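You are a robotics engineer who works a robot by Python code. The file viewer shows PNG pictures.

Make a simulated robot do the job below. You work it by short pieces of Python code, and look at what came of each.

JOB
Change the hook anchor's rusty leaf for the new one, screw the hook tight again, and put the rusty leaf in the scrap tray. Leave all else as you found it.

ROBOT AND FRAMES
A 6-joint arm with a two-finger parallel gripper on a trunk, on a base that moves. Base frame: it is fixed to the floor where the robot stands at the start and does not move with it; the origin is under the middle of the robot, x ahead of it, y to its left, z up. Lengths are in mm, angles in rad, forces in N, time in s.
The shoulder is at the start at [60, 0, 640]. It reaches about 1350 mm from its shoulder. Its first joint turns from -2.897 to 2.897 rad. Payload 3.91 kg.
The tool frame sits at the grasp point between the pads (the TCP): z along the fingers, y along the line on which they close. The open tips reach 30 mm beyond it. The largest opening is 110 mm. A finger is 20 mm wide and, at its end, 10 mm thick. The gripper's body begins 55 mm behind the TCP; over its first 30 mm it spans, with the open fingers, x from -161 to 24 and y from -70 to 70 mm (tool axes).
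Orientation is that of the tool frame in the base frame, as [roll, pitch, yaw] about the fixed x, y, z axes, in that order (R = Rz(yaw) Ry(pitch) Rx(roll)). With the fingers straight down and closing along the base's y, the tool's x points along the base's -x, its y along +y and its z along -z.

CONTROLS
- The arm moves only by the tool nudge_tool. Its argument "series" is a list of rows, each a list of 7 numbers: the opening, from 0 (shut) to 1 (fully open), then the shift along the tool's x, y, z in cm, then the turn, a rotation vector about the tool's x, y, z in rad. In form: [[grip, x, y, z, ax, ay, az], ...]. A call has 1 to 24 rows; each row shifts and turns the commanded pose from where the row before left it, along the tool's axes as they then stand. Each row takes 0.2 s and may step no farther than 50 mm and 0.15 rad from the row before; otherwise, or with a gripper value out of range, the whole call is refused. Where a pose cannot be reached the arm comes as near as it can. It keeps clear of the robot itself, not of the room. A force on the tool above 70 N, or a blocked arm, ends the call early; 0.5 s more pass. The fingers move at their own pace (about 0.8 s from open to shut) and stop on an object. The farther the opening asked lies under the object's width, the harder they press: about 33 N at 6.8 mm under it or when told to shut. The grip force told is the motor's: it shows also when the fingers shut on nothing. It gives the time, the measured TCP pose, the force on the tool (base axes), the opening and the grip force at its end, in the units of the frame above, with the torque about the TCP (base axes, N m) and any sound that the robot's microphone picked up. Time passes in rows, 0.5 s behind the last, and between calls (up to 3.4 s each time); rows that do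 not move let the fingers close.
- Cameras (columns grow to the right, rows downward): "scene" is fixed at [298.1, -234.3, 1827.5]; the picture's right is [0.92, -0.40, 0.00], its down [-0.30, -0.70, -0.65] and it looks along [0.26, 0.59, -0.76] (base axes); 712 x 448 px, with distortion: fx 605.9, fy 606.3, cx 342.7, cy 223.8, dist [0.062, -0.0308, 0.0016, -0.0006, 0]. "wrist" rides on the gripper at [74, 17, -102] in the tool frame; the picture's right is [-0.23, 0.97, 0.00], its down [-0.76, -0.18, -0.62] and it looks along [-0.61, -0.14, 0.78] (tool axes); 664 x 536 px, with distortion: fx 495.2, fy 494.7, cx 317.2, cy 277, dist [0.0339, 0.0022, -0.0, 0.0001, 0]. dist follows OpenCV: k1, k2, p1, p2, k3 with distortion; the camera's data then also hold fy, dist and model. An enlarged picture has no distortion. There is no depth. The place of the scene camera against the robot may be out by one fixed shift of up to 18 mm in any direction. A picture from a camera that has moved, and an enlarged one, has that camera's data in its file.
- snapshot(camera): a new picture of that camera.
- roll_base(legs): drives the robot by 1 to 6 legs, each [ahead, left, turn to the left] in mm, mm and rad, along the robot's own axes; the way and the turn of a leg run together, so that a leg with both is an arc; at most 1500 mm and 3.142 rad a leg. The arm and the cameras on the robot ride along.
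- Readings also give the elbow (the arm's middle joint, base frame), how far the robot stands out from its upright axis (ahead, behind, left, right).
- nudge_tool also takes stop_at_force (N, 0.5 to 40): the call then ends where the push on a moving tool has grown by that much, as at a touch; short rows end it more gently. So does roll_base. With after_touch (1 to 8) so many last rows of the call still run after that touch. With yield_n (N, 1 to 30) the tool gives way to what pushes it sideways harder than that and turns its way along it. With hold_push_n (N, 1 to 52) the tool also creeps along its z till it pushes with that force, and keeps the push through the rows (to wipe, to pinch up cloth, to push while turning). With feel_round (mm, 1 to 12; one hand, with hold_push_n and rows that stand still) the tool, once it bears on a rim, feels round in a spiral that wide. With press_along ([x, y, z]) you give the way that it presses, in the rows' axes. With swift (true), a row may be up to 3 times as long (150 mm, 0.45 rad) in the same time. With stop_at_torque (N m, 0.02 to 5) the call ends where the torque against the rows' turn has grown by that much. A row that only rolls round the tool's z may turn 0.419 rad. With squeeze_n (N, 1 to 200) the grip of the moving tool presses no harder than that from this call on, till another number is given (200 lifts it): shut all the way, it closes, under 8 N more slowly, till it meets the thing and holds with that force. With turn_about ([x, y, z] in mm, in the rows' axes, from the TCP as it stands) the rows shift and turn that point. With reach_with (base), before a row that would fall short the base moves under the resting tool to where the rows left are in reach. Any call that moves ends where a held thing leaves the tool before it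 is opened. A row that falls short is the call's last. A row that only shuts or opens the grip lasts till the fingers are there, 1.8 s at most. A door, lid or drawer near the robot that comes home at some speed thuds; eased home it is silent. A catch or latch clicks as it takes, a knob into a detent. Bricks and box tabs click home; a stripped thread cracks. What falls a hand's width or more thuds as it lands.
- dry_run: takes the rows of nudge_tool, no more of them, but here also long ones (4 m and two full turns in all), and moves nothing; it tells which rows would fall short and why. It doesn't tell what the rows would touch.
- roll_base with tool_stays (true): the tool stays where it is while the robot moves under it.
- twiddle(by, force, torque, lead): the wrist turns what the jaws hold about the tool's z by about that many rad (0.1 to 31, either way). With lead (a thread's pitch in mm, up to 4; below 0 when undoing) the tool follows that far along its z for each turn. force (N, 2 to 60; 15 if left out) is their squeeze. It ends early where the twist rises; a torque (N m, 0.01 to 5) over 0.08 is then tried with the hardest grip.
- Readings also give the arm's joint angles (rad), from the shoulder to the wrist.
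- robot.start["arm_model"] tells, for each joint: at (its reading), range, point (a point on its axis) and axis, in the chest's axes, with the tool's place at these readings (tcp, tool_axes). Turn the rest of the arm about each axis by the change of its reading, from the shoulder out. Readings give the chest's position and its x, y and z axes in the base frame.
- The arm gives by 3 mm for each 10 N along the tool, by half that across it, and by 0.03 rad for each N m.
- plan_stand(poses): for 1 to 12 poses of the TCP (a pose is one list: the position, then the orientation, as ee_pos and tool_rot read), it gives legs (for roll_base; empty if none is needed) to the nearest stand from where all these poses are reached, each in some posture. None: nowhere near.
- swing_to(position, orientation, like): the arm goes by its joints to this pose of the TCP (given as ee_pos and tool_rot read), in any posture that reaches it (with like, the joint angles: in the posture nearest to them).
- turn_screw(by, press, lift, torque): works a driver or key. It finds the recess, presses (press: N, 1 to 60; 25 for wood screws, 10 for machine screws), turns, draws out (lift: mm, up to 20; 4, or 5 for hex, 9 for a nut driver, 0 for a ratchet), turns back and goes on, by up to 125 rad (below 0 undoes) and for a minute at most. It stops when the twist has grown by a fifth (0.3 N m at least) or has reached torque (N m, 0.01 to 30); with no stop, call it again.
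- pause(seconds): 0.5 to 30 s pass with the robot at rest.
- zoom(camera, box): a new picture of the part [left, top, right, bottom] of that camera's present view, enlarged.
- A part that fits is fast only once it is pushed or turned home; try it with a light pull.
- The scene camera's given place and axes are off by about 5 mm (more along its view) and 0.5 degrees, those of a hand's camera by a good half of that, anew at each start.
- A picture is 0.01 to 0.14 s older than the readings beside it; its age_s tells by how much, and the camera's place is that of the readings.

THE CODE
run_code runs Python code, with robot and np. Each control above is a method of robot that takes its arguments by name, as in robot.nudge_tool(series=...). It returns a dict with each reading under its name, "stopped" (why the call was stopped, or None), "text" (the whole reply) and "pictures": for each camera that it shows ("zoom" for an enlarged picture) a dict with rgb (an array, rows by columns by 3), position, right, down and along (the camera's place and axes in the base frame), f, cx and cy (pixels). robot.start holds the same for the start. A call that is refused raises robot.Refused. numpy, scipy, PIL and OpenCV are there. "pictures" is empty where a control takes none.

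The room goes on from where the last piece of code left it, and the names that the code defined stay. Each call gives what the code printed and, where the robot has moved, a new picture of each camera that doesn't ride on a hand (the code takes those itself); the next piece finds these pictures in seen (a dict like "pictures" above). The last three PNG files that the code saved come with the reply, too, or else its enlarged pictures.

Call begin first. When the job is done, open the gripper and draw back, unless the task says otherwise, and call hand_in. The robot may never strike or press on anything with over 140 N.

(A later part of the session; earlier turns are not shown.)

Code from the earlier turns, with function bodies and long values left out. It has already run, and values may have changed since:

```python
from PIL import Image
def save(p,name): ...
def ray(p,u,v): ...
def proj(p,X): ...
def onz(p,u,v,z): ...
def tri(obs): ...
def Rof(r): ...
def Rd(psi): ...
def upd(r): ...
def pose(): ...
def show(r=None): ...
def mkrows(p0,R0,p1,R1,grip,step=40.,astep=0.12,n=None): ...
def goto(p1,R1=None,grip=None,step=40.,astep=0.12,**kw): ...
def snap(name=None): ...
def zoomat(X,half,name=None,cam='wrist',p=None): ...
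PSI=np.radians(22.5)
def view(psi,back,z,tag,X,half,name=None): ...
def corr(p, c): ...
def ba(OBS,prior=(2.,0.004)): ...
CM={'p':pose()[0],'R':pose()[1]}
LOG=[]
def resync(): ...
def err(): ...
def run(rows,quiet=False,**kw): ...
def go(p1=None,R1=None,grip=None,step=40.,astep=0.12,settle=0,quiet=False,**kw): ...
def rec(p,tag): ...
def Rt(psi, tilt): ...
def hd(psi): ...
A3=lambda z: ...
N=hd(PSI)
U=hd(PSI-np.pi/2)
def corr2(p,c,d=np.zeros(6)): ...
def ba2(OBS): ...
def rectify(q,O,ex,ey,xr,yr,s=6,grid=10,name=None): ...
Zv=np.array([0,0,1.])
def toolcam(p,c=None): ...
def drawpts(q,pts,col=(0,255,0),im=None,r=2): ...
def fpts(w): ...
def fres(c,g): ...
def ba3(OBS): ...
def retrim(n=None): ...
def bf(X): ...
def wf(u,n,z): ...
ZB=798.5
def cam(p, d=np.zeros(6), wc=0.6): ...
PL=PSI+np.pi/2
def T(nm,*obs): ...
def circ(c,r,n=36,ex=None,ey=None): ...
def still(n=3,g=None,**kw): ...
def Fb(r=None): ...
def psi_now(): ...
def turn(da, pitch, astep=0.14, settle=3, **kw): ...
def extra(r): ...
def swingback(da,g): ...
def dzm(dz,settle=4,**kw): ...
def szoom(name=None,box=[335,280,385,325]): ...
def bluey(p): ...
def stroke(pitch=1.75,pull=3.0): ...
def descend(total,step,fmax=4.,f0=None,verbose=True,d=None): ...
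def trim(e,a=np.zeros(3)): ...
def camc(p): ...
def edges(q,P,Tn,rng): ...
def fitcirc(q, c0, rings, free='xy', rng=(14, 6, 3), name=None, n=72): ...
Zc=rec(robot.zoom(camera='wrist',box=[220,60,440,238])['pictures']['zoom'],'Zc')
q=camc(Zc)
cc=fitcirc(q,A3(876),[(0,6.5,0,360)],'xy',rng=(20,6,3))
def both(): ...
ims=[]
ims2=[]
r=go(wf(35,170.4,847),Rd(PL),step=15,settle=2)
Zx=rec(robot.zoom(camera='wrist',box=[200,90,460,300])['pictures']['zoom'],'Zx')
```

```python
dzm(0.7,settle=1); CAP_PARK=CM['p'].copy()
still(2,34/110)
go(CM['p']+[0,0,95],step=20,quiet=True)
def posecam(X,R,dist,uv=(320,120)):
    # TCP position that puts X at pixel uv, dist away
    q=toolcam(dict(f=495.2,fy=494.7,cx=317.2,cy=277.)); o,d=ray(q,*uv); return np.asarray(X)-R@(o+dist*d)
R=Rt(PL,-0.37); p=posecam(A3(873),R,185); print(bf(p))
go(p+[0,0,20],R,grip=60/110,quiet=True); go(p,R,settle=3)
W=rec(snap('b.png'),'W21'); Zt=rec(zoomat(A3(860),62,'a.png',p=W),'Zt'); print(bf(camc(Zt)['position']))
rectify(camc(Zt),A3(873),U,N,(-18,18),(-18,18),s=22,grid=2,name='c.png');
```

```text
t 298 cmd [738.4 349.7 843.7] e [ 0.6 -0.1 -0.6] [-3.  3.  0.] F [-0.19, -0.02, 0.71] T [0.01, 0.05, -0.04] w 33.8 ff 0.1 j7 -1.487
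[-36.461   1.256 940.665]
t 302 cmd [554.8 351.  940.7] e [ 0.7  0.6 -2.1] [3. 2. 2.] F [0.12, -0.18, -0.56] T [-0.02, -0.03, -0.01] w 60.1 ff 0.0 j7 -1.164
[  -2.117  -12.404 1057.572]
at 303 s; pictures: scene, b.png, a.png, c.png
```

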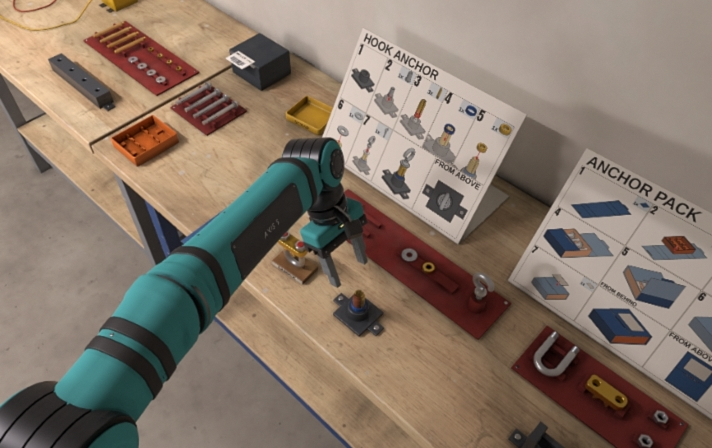

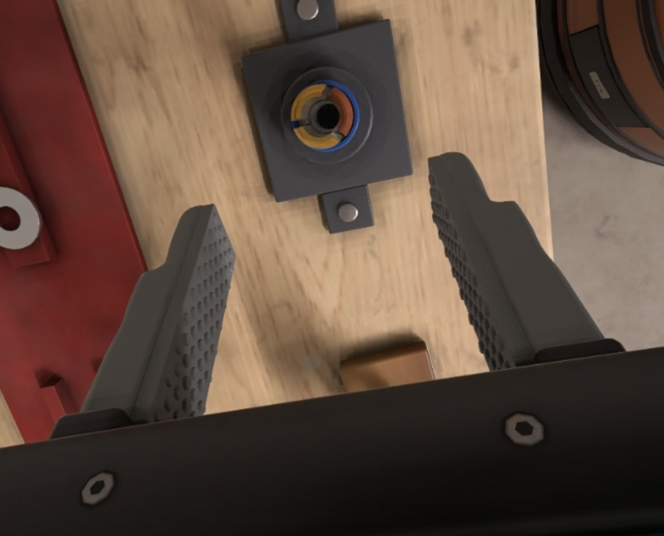

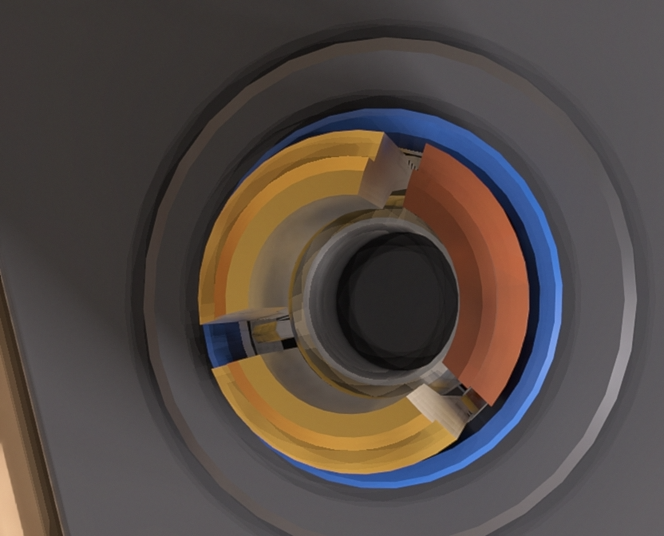

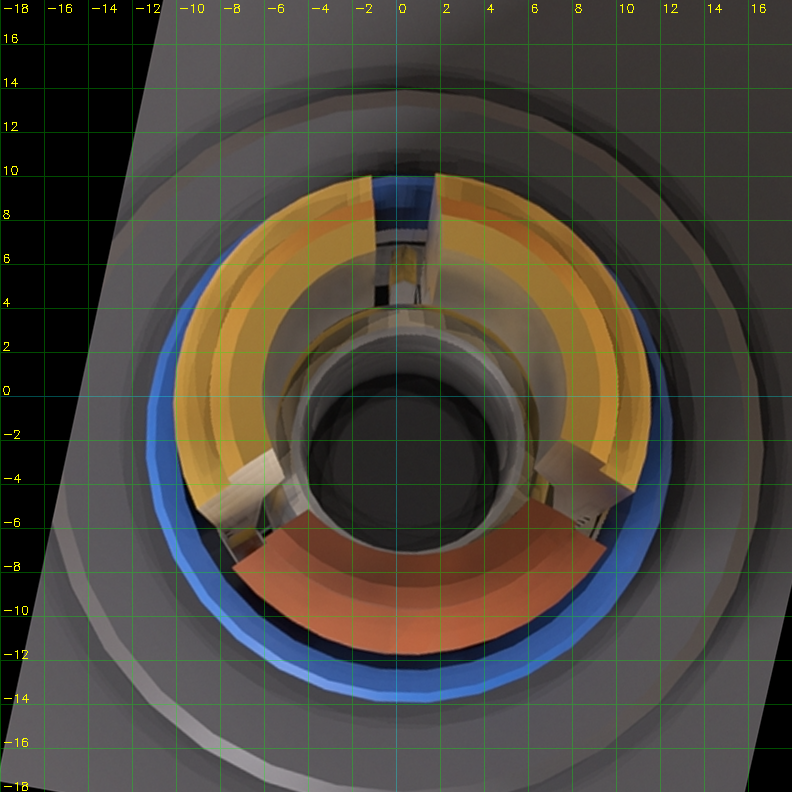

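```python
print('edge',bf(onz(camc(W),546,100,ZB)),bf(onz(camc(W),551,240,ZB)))
go(wf(-10,-20,975),Rd(PL),quiet=True)
go(wf(0,-40,975),Rd(PSI+np.radians(179)),grip=30/110,quiet=True)
RA=Rt(PSI+np.pi+np.radians(3),-np.pi/4)
CORN=np.array([10.,0,30])
def tcp_for(X,R,pt=None): return np.asarray(X)-R@(CORN if pt is None else pt)
rows=mkrows(CM['p'],CM['R'],tcp_for(wf(0.4,-5,859),RA),RA,0.3)
print(robot.dry_run(series=rows)['text'])
r=go(tcp_for(wf(0.4,-25,910),RA),RA,step=20,astep=0.1,settle=2); print(r['joint angles'])
szoom('a.png',[200,200,440,400])
save(snap(),'b.png')
```

```text
edge [ -14.063 -101.619  798.5  ] [-82.956 -98.956 798.5  ]
every row is in reach
t 309 cmd [519.1 294.7 924.1] e [ 1.3 -0.9 -0.2] [-0. -4. -2.] F [0.66, 0.2, 0.11] T [0.03, -0.03, -0.02] w 29.6 ff 0.1 j7 -2.761
[-0.616, -0.295, 0.0, 2.229, -0.288, 0.44, -2.761]
at 309 s; pictures: scene, a.png, b.png
```

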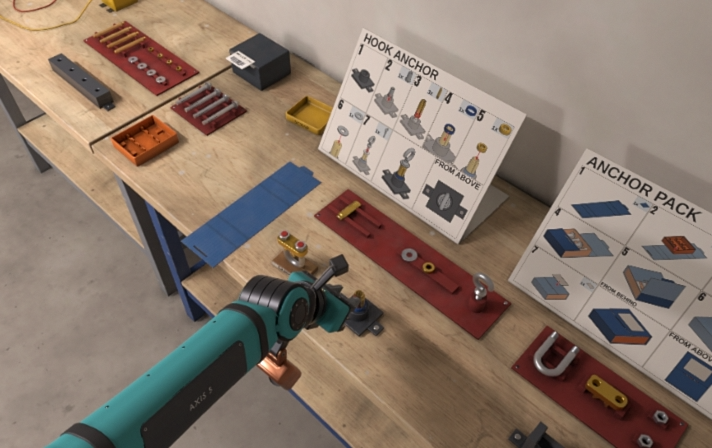

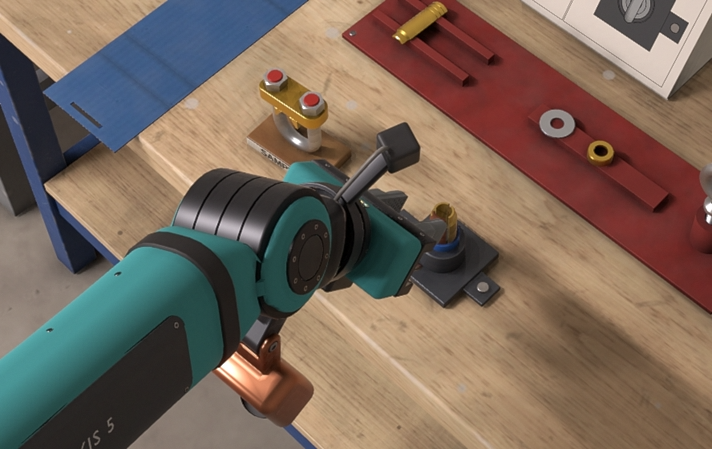

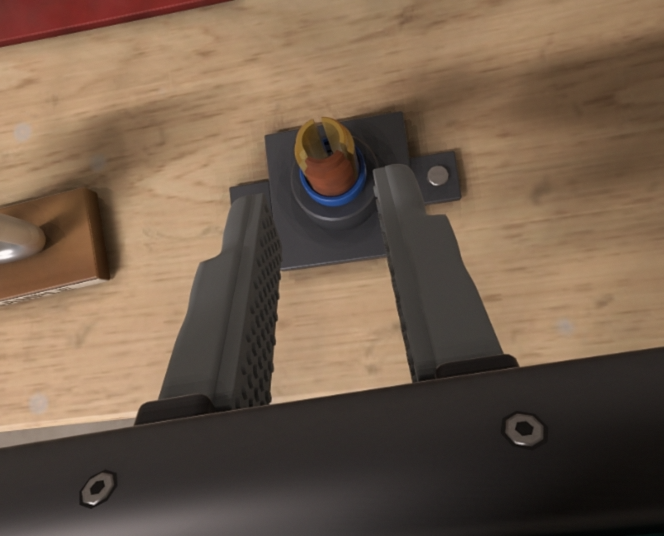

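```python
go(tcp_for(wf(0.4,-15,880),RA),RA,step=10,grip=27/110,settle=1)
go(tcp_for(wf(0.4,-10,859),RA),RA,step=6,settle=3)
Zg=rec(robot.zoom(camera='wrist',box=[260,115,400,228])['pictures']['zoom'],'Zg'); save(Zg,'a.png')
q=camc(Zg); print(bf(q['position']))
def fingerpts(p,w):
    return [p['cp']+p['cR']@np.array([10,s*w/2,30]) for s in (-1,1)]
Image.fromarray(drawpts(q,np.r_[circ(A3(832),19),circ(A3(842),14),fingerpts(Zg,27)],r=1)).save('b.png')
rectify(q,A3(864),U,N,(-18,18),(-18,14),s=22,grid=2,name='c.png');
```

```text
t 311 cmd [528.4 298.6 894.1] e [ 0.5 -0.9 -0.6] [-1. -1.  1.] F [-0.8, 0.8, -0.4] T [0.01, 0.0, 0.01] w 26.7 ff 0.1 j7 -2.724
t 312 cmd [533.  300.5 873.1] e [-0.3  1.  -0.2] [-1. -1.  1.] F [0.18, 0.17, -0.47] T [-0.01, 0.01, 0.02] w 26.7 ff 0.1 j7 -2.683
[ 16.346 -53.264 993.966]
at 312 s; pictures: scene, a.png, b.png, c.png
```

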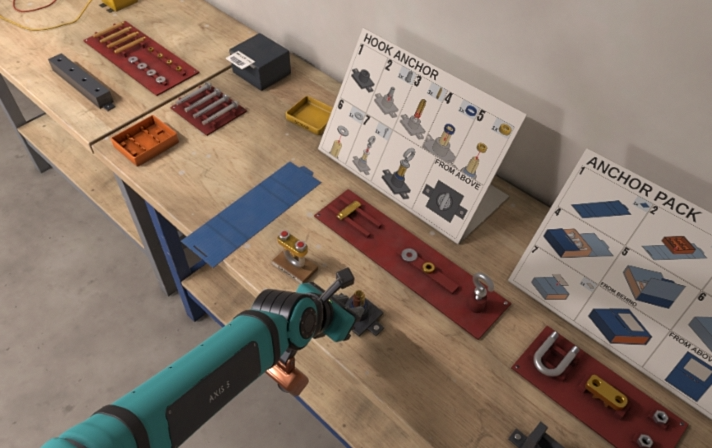

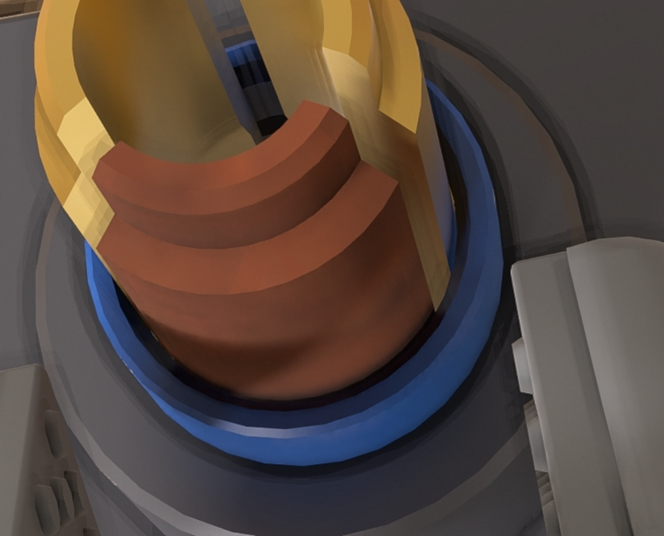

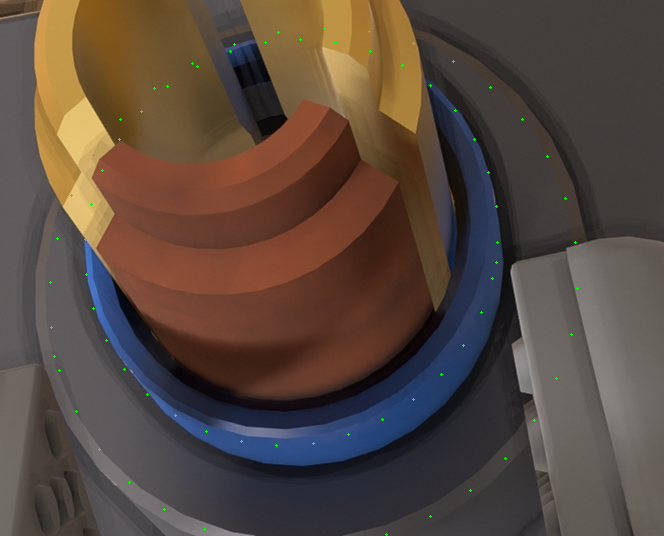

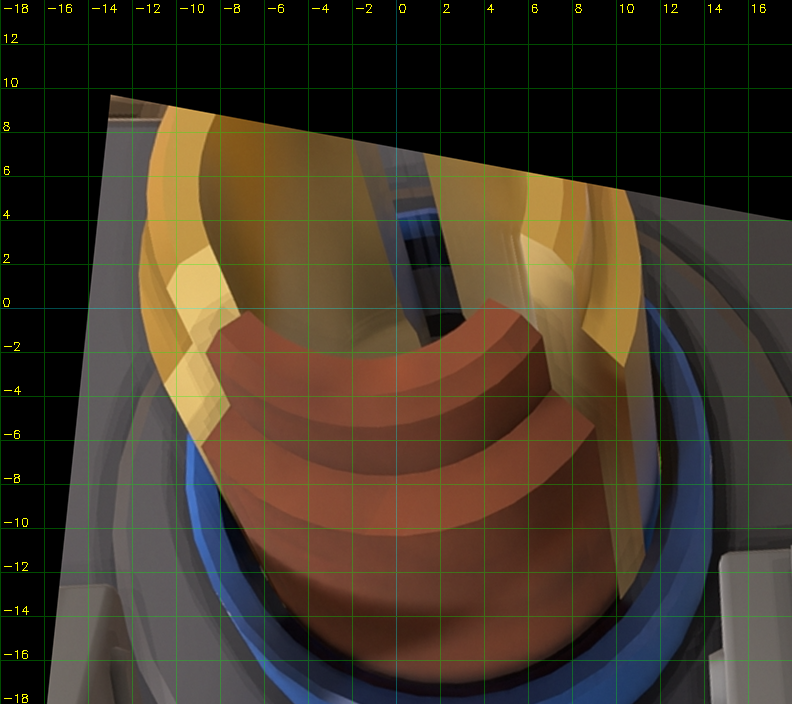

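```python
go(tcp_for(wf(0.05,-4.1,859),RA),RA,step=2,settle=2)
go(grip=23/110,settle=4)
Zg=rec(robot.zoom(camera='wrist',box=[260,130,400,243])['pictures']['zoom'],'Zg'); save(Zg,'a.png')
q=camc(Zg); print(bf(q['position']))
rectify(q,A3(864.8),U,N,(-18,18),(-18,14),s=22,grid=2,name='c.png');
```

```text
t 313 cmd [538.3 303.1 873.1] e [ 1.5 -2.1 -0.1] [-1. -1.  1.] F [0.13, 0.19, -0.11] T [0.02, 0.01, -0.01] w 26.7 ff 0.1 j7 -2.69
t 314 cmd [538.3 303.1 873.1] e [ 1.9 -2.6 -0.3] [-2. -0.  0.] F [0.12, -0.12, -0.12] T [-0.05, -0.02, -0.03] w 23.1 ff 0.0 j7 -2.695
[ 15.996 -47.364 993.966]
at 314 s; pictures: scene, a.png, c.png
```

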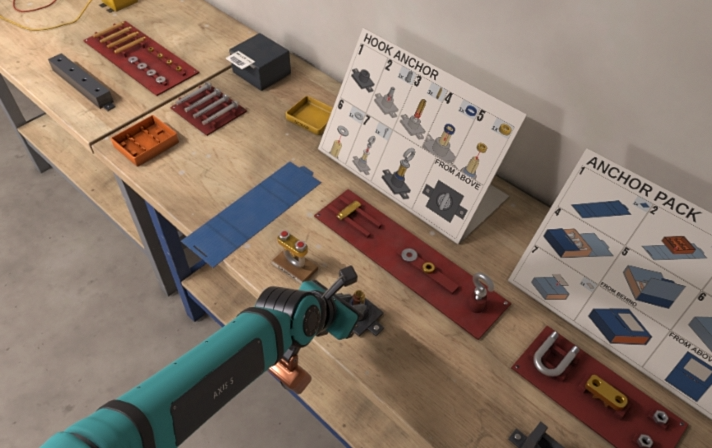

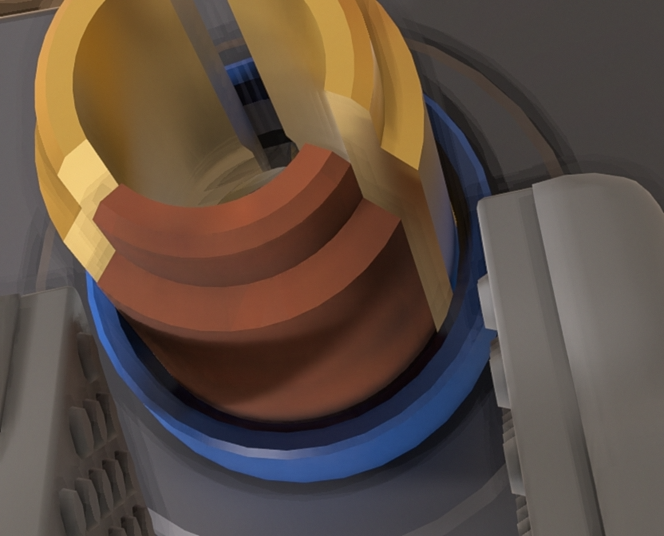

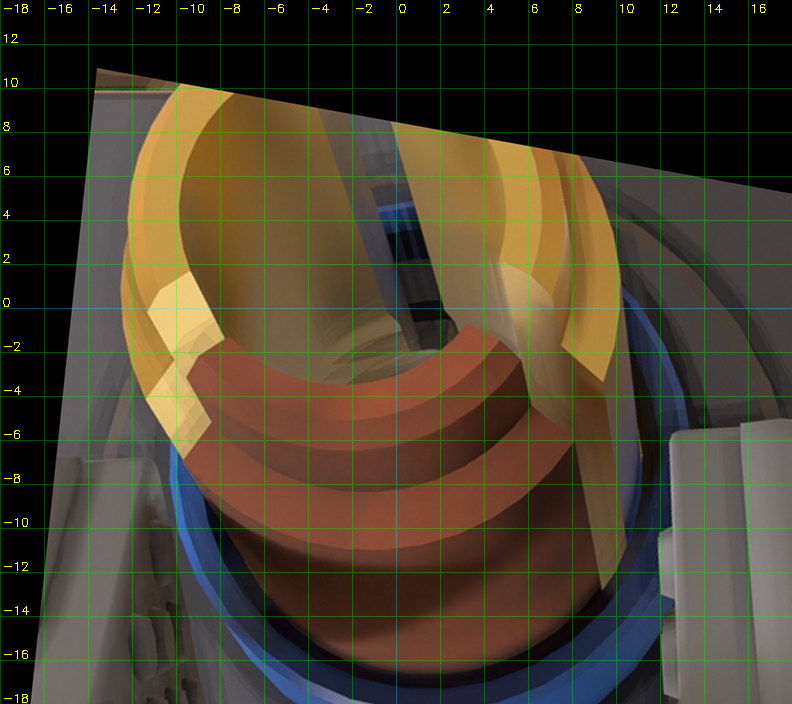

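```python
go(tcp_for(wf(-0.75,-4.2,859),RA),RA,step=2,settle=3)
def topview(name,z=864.8,raw=None):
    Zg=rec(robot.zoom(camera='wrist',box=[260,130,400,243])['pictures']['zoom'],'Zg')
    if raw: save(Zg,raw)
    return rectify(camc(Zg),A3(z),U,N,(-18,18),(-18,12),s=18,grid=2,name=name)
i1=topview(None)
r=still(2,0.0,squeeze_n=20); r=still(3); extra(r)
i2=topview(None,raw='a.png')
Image.fromarray(np.hstack([i1,i2])).save('c.png')
```

```text
t 315 cmd [537.9 303.8 873.1] e [-0.3  0.1  0.4] [-2. -0.  0.] F [-0.12, -0.26, 0.23] T [0.02, 0.01, -0.01] w 23.1 ff 0.2 j7 -2.684
t 316 cmd [537.9 303.8 873.1] e [-0.1 -0.3  0.9] [-1.  2.  2.] F [0.05, 0.16, 0.33] T [0.03, -0.01, 0.02] w 16.3 ff 19.5 j7 -2.693
t 317 cmd [537.9 303.8 873.1] e [ 0.7 -1.1 -0. ] [-1.  2.  2.] F [0.69, 0.41, 0.05] T [-0.01, 0.0, 0.0] w 16.3 ff 19.0 j7 -2.693
at 317 s; pictures: scene, a.png, c.png
```

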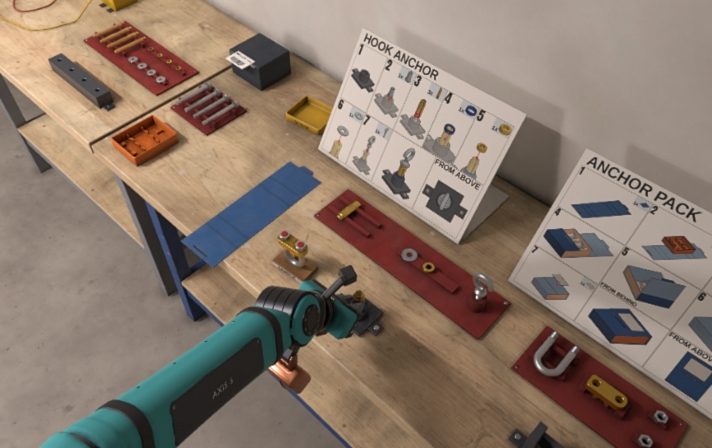

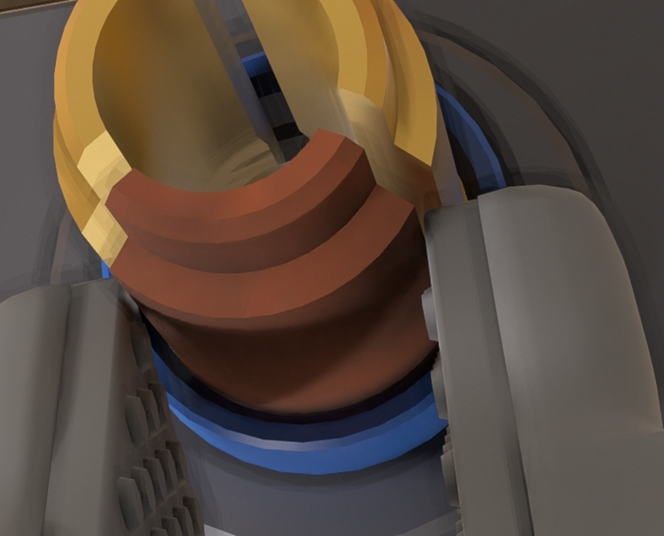

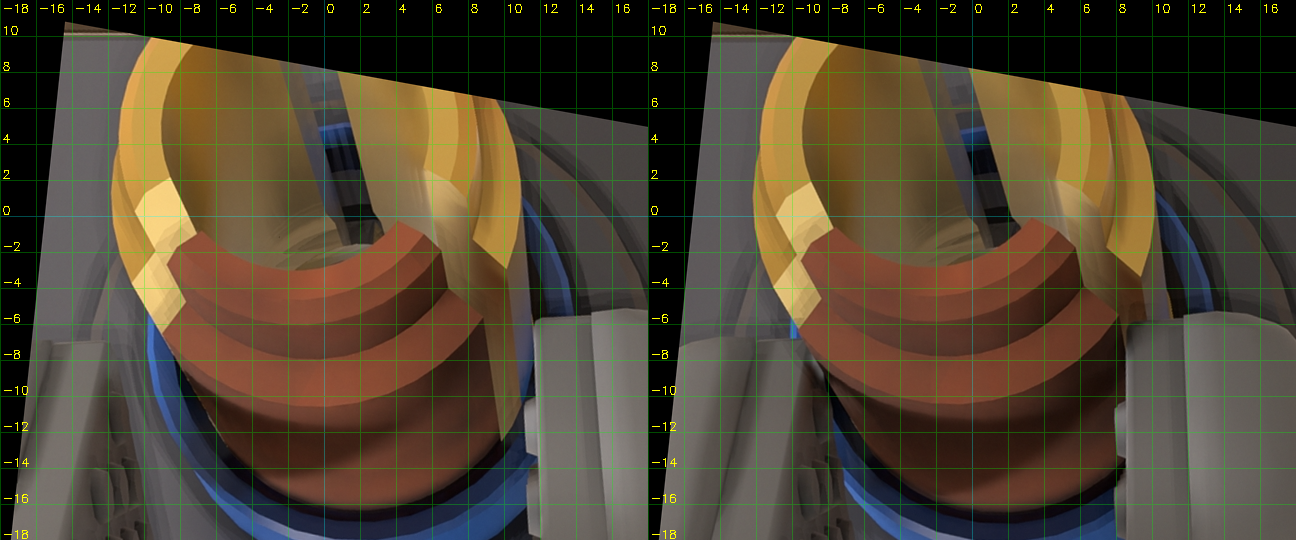

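```python
go(grip=20/110,settle=4)
go(tcp_for(wf(-0.75,-3.3,859),RA),RA,step=2,settle=3)
i1=topview(None)
r=still(2,0.0,squeeze_n=20); r=still(3); extra(r)
i2=topview(None,raw='a.png')
Image.fromarray(np.hstack([i1,i2])).save('c.png')
```

```text
t 318 cmd [537.9 303.8 873.1] e [0.5 0.9 0.6] [-1.  2.  2.] F [0.0, 0.05, -0.11] T [0.02, 0.01, 0.02] w 20.5 ff 0.0 j7 -2.69
t 319 cmd [538.7 304.1 873.1] e [0.2 0.1 0.4] [-1.  2.  2.] F [-0.11, -0.45, 0.1] T [-0.02, 0.0, -0.02] w 20.5 ff 0.1 j7 -2.693
t 320 cmd [538.7 304.1 873.1] e [ 0.3 -0.9  0.4] [-1.  2.  2.] F [-0.45, -0.61, 0.55] T [0.0, 0.03, 0.01] w 16.6 ff 19.2 j7 -2.698
t 321 cmd [538.7 304.1 873.1] e [ 0.3 -0.9  0.4] [-1.  2.  2.] F [-1.12, -0.62, 1.11] T [0.01, 0.01, -0.02] w 16.6 ff 18.7 j7 -2.698
at 321 s; pictures: scene, a.png, c.png
```

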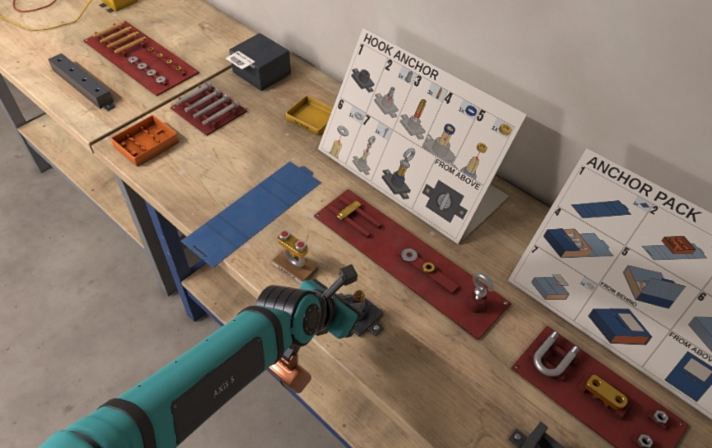

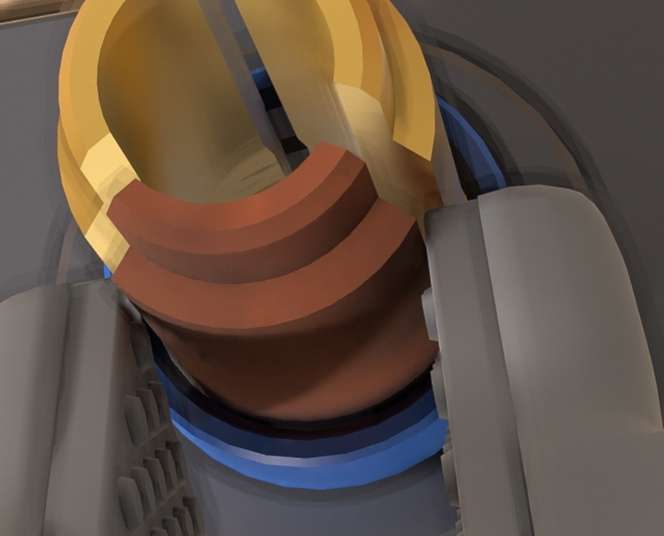

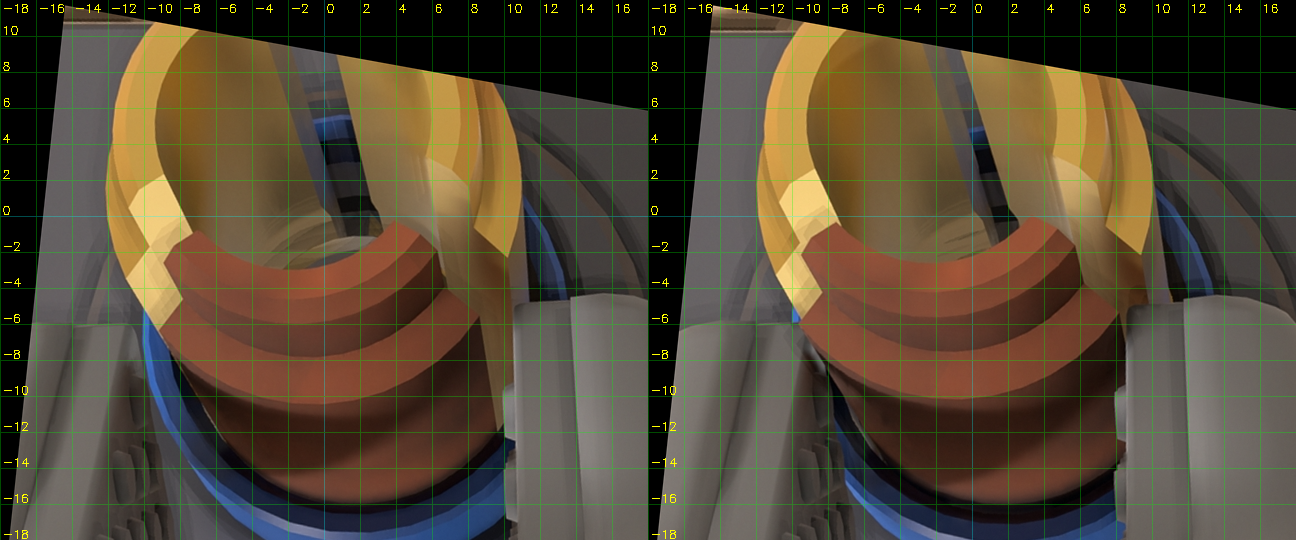

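```python
GRIP_A=(CM['p'].copy(),CM['R'].copy())
go(CM['p']-0.7*N,settle=2)
ims=[];ims2=[]
def both(box=[250,110,410,270]):
    ims.append(robot.zoom(camera='wrist',box=box)['pictures']['zoom']['rgb'][:,100:560]); ims2.append(szoom(box=[340,275,380,315])['rgb'][:,130:590])
for d in (3,4,6):
    r=dzm(d,step=1.5); print(Fb(),r['gripper_width'],r['finger_force']); extra(r); both()
    if r['stopped'] or Fb()[2]<-3: break
Image.fromarray(np.hstack(ims).astype('uint8')).save('a.png');Image.fromarray(np.hstack(ims2).astype('uint8')).save('b.png')
```

```text
t 322 cmd [538.1 303.8 873.1] e [ 0.9 -0.6  0.3] [-1.  2.  2.] F [-1.17, -0.09, 0.89] T [0.0, 0.0, -0.03] w 16.6 ff 19.4 j7 -2.698
[-0.103 -0.066 -0.2  ] 16.6 19.2
[-0.16  -0.204 -0.41 ] 16.6 19.5
[ 0.013  0.005 -0.48 ] 16.6 19.4
at 326 s; pictures: scene, a.png, b.png
```

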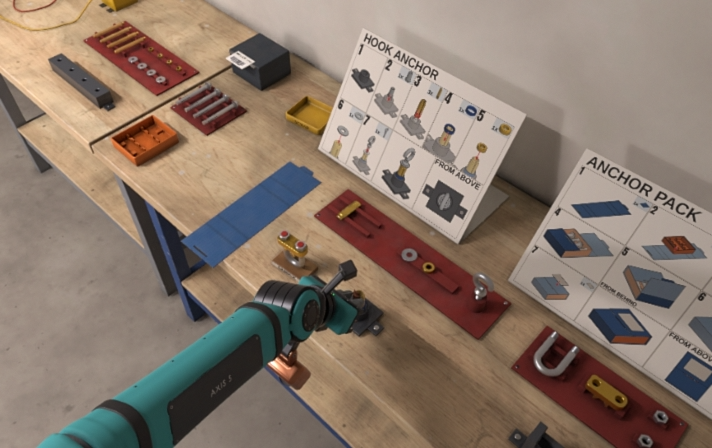

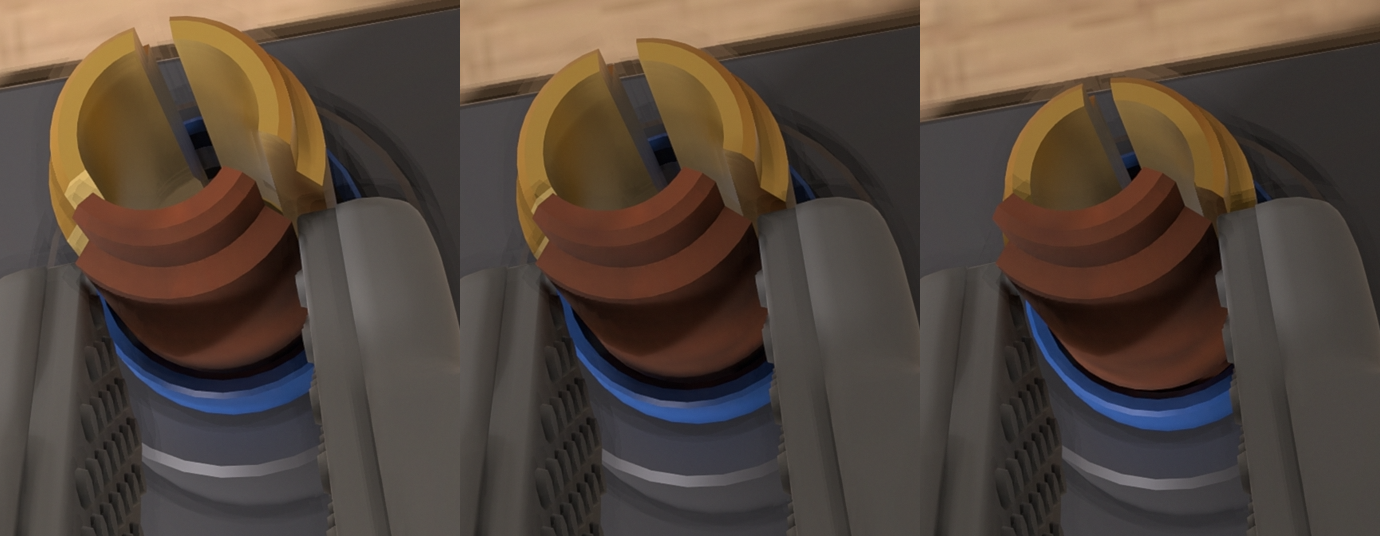

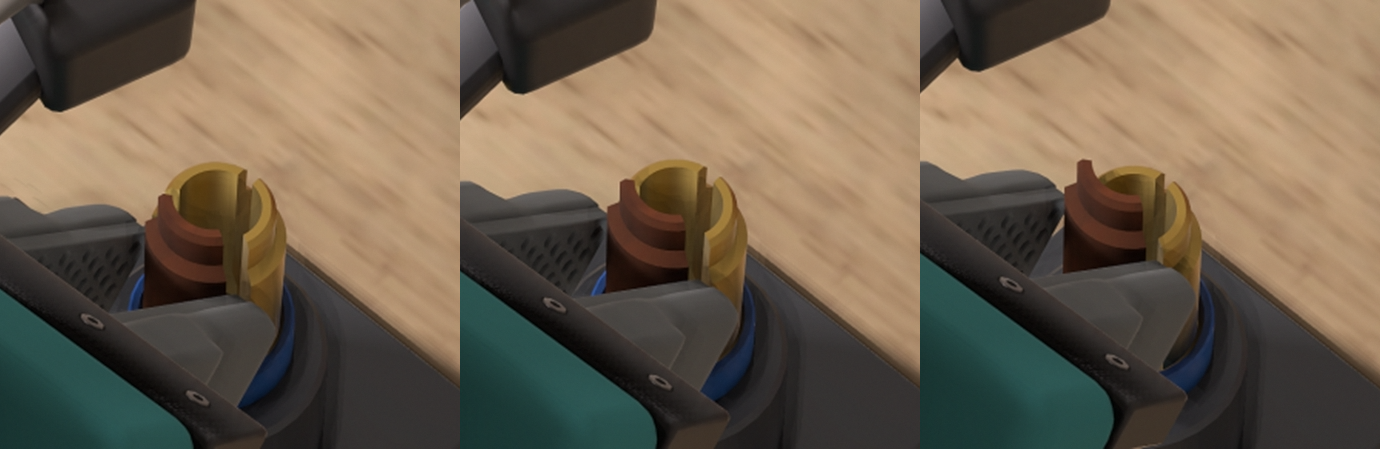

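```python
ims=[];ims2=[]
for d in (10,10,12):
    r=dzm(d,step=2); print(Fb(),r['gripper_width'],r['finger_force']); extra(r); both()
    if r['stopped'] or Fb()[2]<-3: break
Image.fromarray(np.hstack(ims).astype('uint8')).save('a.png');Image.fromarray(np.hstack(ims2).astype('uint8')).save('b.png')
```

```text
[ 0.086  0.051 -0.13 ] 16.6 19.4
[-0.27   0.209 -0.19 ] 16.6 19.3
[ 0.018  0.068 -0.04 ] 16.6 19.4
at 332 s; pictures: scene, a.png, b.png
```

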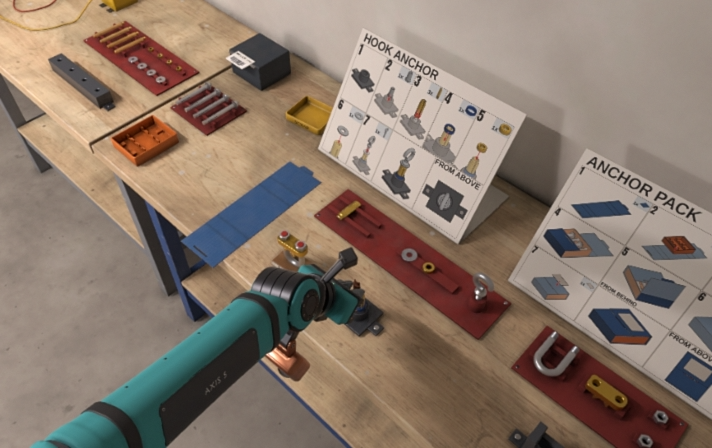

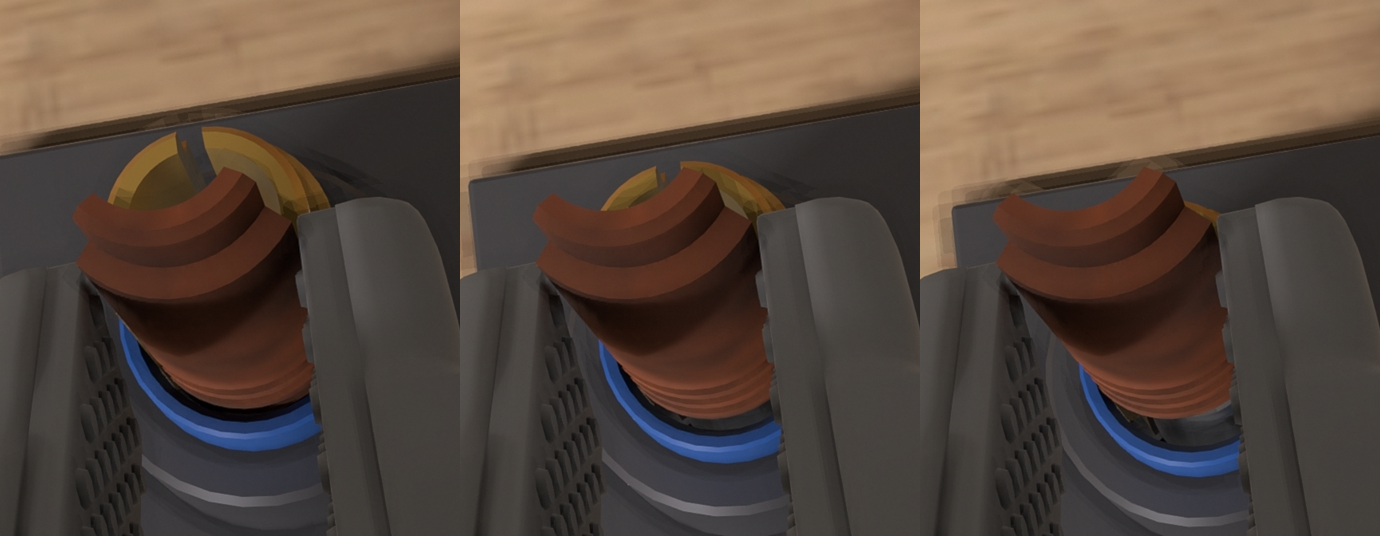

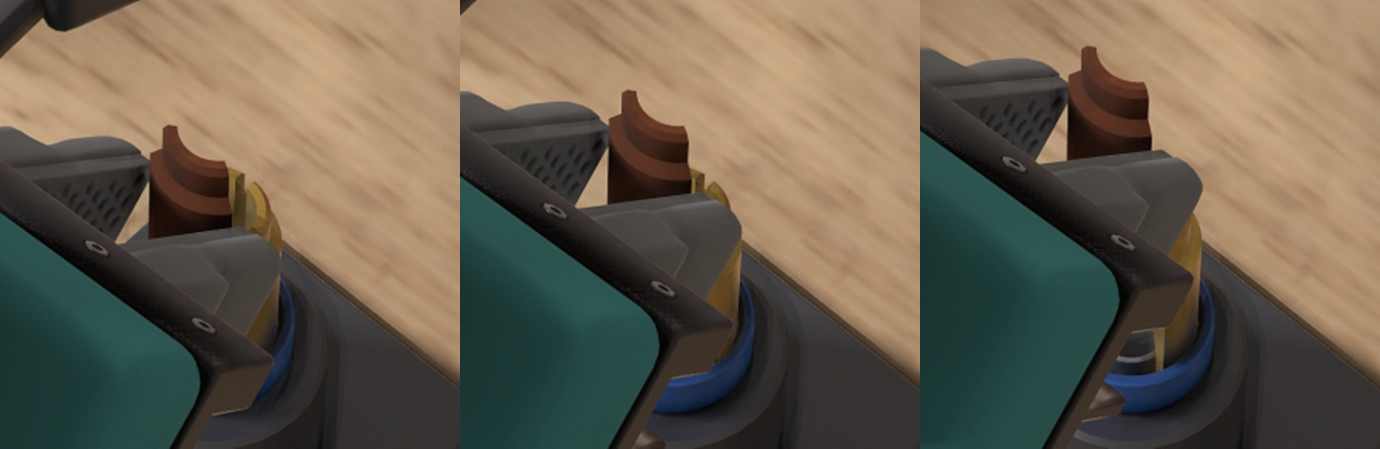

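```python
REF_LEAF=rec(robot.zoom(camera='wrist',box=[250,130,410,260])['pictures']['zoom'],'REF'); save(REF_LEAF,'c.png')
r=go(CM['p']-12*N+[0,0,12],step=4,quiet=True)
r=go(CM['p']+[0,0,20]-10*N,step=8,quiet=True)
r=go(CM['p']+100*U+30*N,step=15,quiet=False)
if not r['stopped']:
    n=21; r=run([[0,0,0,0,0,0,np.pi/n]]*n+[[0,0,0,0,0,0,0]])
print(bf(CM['p']),CM['R'].T@N,CM['R'].T@Zv)
save(snap(),'a.png'); szoom('b.png',[310,230,470,400]);
```

```text
t 336 cmd [583.7 214.5 950.1] e [-32.   41.8  -1.1] [ -5.   0. -11.] F [-0.1, -0.3, -0.1] T [0.01, 0.0, 0.03] w 16.6 ff 18.8 j7 -3.011
t 341 cmd [583.7 214.5 950.1] e [-31.3  41.4  -0.7] [-11.  -1.  -6.] F [-0.2, -0.7, -0.2] T [0.02, 0.0, -0.02] w 16.6 ff 19.2 j7 0.134
[100.73  -24.246 950.142] [-0.706 -0.052  0.706] [-0.707  0.    -0.707]
at 341 s; pictures: scene, c.png, a.png, b.png
```

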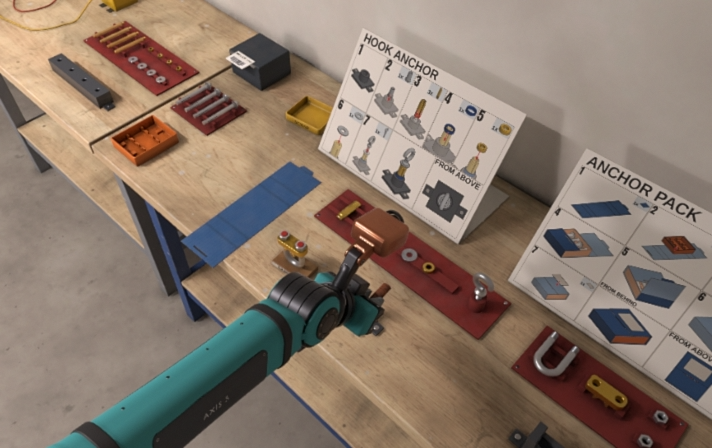

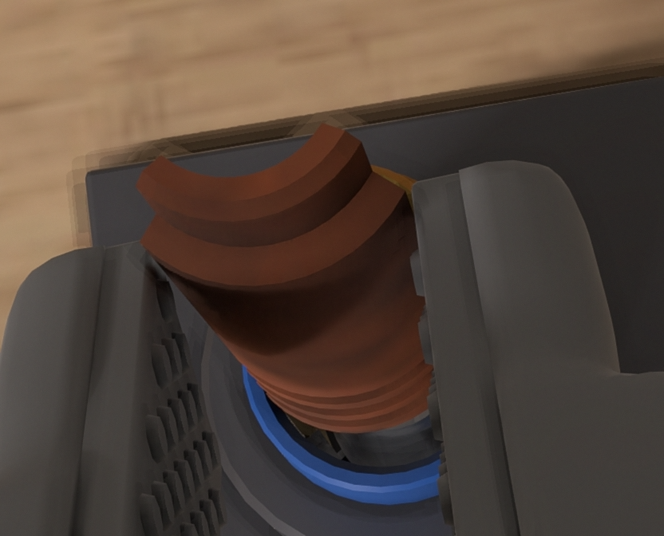

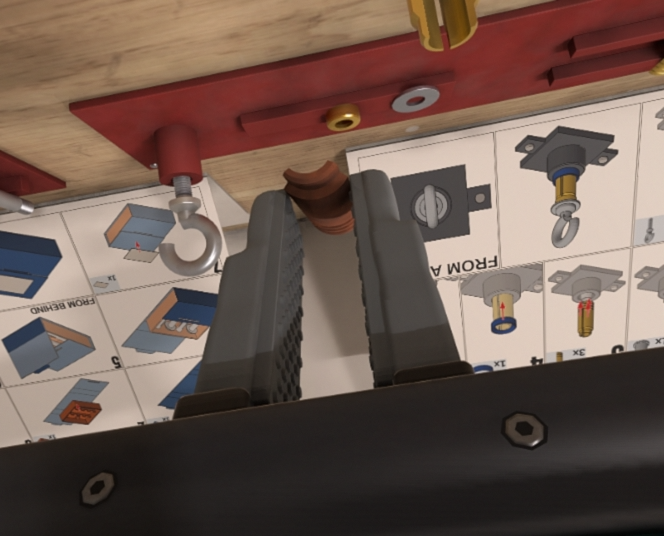

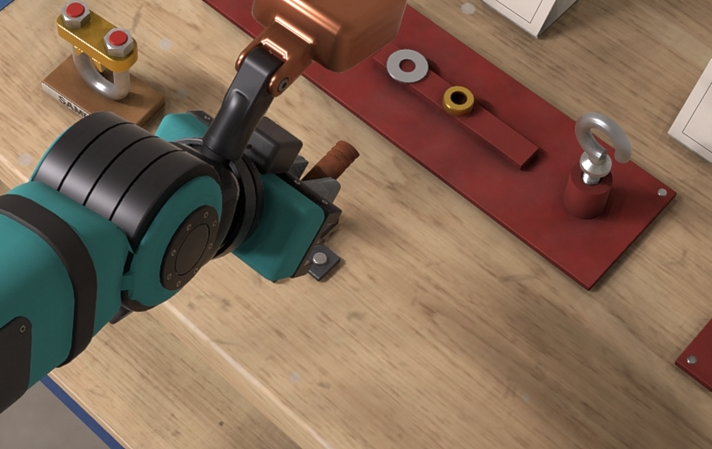

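```python
_run=run
def run(rows,quiet=False,**kw):
    r=_run(rows,quiet=quiet,**kw)
    if not r['stopped']:
        e,a=err()
        if np.linalg.norm(e)>7 or np.linalg.norm(a)>0.03 or 'short' in r['text']:
            print('!! off track',e,a); extra(r); resync(); LOG.clear(); r['stopped']='off track'
    return r
e=np.mean([l[2] for l in LOG[-2:]],0); a=np.mean([l[3] for l in LOG[-2:]],0); trim(e,a)
RM=Rt(PSI,np.pi/4)
go(tcp_for(wf(120,45,900),RM),RM,step=15,settle=1)
go(tcp_for(wf(120,45,850),RM),RM,step=15,settle=1)
go(tcp_for(wf(120,45,815),RM),RM,step=10,settle=1)
go(tcp_for(wf(120,45,806),RM),RM,step=5,settle=2)
retrim()
save(robot.zoom(camera='wrist',box=[230,110,430,272])['pictures']['zoom'],'a.png')
descend(11,1,fmax=1.0,f0=np.array([0,0,-0.2]))
save(robot.zoom(camera='wrist',box=[230,110,430,272])['pictures']['zoom'],'b.png')
```

```text
t 343 cmd [642.  217.8 928.3] e [ 0.4 -0.5 -0.1] [ 5.  0. -2.] F [0.2, 0.7, -1.2] T [0.03, -0.01, 0.02] w 16.6 ff 19.5 j7 -0.113
t 344 cmd [642.  217.8 878.3] e [-0.   1.7  0.3] [ 6. -2. -0.] F [0.1, 0.8, 0.0] T [-0.01, -0.01, 0.0] w 16.6 ff 19.6 j7 -0.136
t 345 cmd [642.  217.8 843.3] e [-0.4  0.7  0.3] [ 6. -2. -0.] F [0.4, 0.4, -0.6] T [0.04, -0.01, 0.0] w 16.6 ff 18.4 j7 -0.168
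t 346 cmd [642.  217.8 834.3] e [-0.3  0.7  0.5] [ 6. -2. -2.] F [-0.06, -0.02, -0.31] T [-0.04, 0.03, -0.01] w 16.6 ff 19.0 j7 -0.18
retrim 4 [-0.11  0.66  0.27] [ 5.5 -1.1 -1.4]
[119.2  31.1 833.6] [0.2 0.1 0.2] [0.   0.04 0.  ] 16.6
[119.2  31.1 832.6] [ 0.3 -0.1 -0.1] [-0.01 -0.01  0.01] 16.6
[119.2  31.1 831.6] [ 0.1 -0.1  0. ] [-0.03  0.02  0.04] 16.6
[119.2  31.1 830.6] [-0.5  0.2  0.2] [ 0.01  0.01 -0.04] 16.6
[119.2  31.1 829.6] [-0.3 -0.2 -0.1] [0.03 0.02 0.01] 16.6
[119.2  31.1 828.6] [-0.2  0.4 -0.2] [ 0.01 -0.01  0.  ] 16.6
[119.2  31.1 827.6] [-0.3  0.2  0.8] [0.02 0.02 0.  ] 16.6
[119.2  31.1 826.6] [-0.1  1.4  4.3] [-0.02 -0.13  0.  ] 16.6
at 354 s; pictures: scene, a.png, b.png
```

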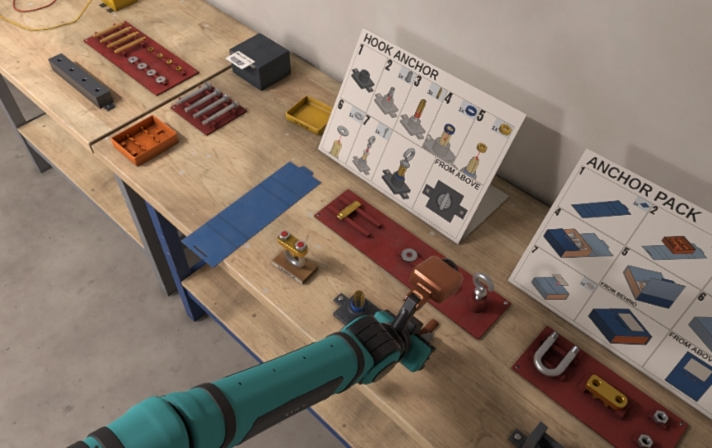

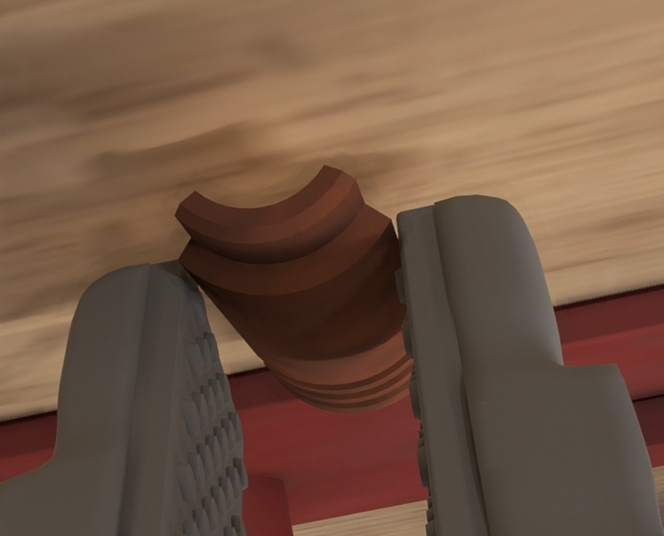

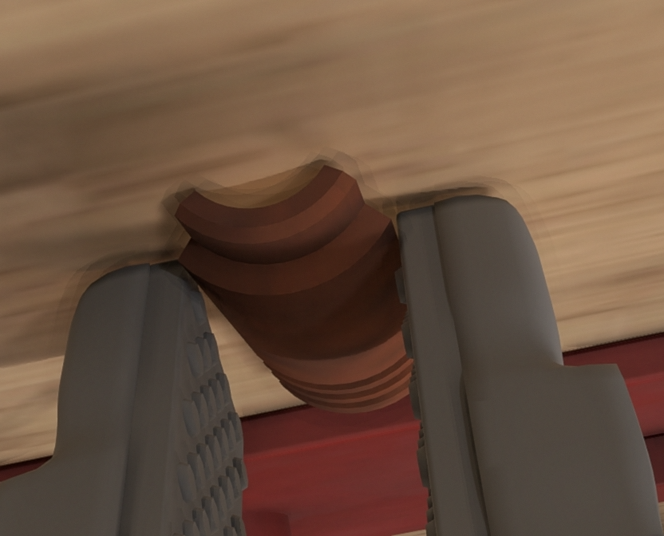

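```python
dzm(1.0,settle=1); RUST_PARK=(CM['p'].copy(),CM['R'].copy())
still(2,30/110)
go(CM['p']+[0,0,30],step=10,quiet=True)
go(wf(110,30,950),Rt(PSI,0.3),quiet=True)
R=Rt(PL,-0.37); p=posecam(A3(873),R,185)+12*N
go(wf(20,10,970),Rt(PL,0),grip=60/110,quiet=True)
go(p+[0,0,20],R,quiet=True); go(p,R,settle=3)
W=rec(snap(),'W22'); Zt2=rec(zoomat(A3(860),62,'a.png',p=W),'Zt2'); print(bf(camc(Zt2)['position']))
i1=rectify(camc(Zt2),A3(864.8),U,N,(-18,18),(-18,18),s=18,grid=2)
i2=rectify(camc(Zt2),A3(840),U,N,(-22,22),(-22,22),s=18*36/44,grid=2)
Image.fromarray(np.hstack([i1[:640],i2[:640]])).save('c.png')
szoom('b.png',[330,270,450,350]);
```

```text
t 356 cmd [642.  218.7 827.6] e [-1.3 -0.5  1.2] [-1. -4.  1.] F [0.4, 0.9, 2.07] T [0.03, -0.05, -0.01] w 30.5 ff 0.1 j7 -0.192
t 364 cmd [565.9 355.6 940.7] e [0.2 0.1 1.5] [-1. -1. -1.] F [-0.15, 0.49, -0.19] T [-0.03, 0.0, 0.02] w 59.4 ff 0.0 j7 -1.168
[  -2.117   -0.404 1057.572]
at 364 s; pictures: scene, a.png, c.png, b.png
```

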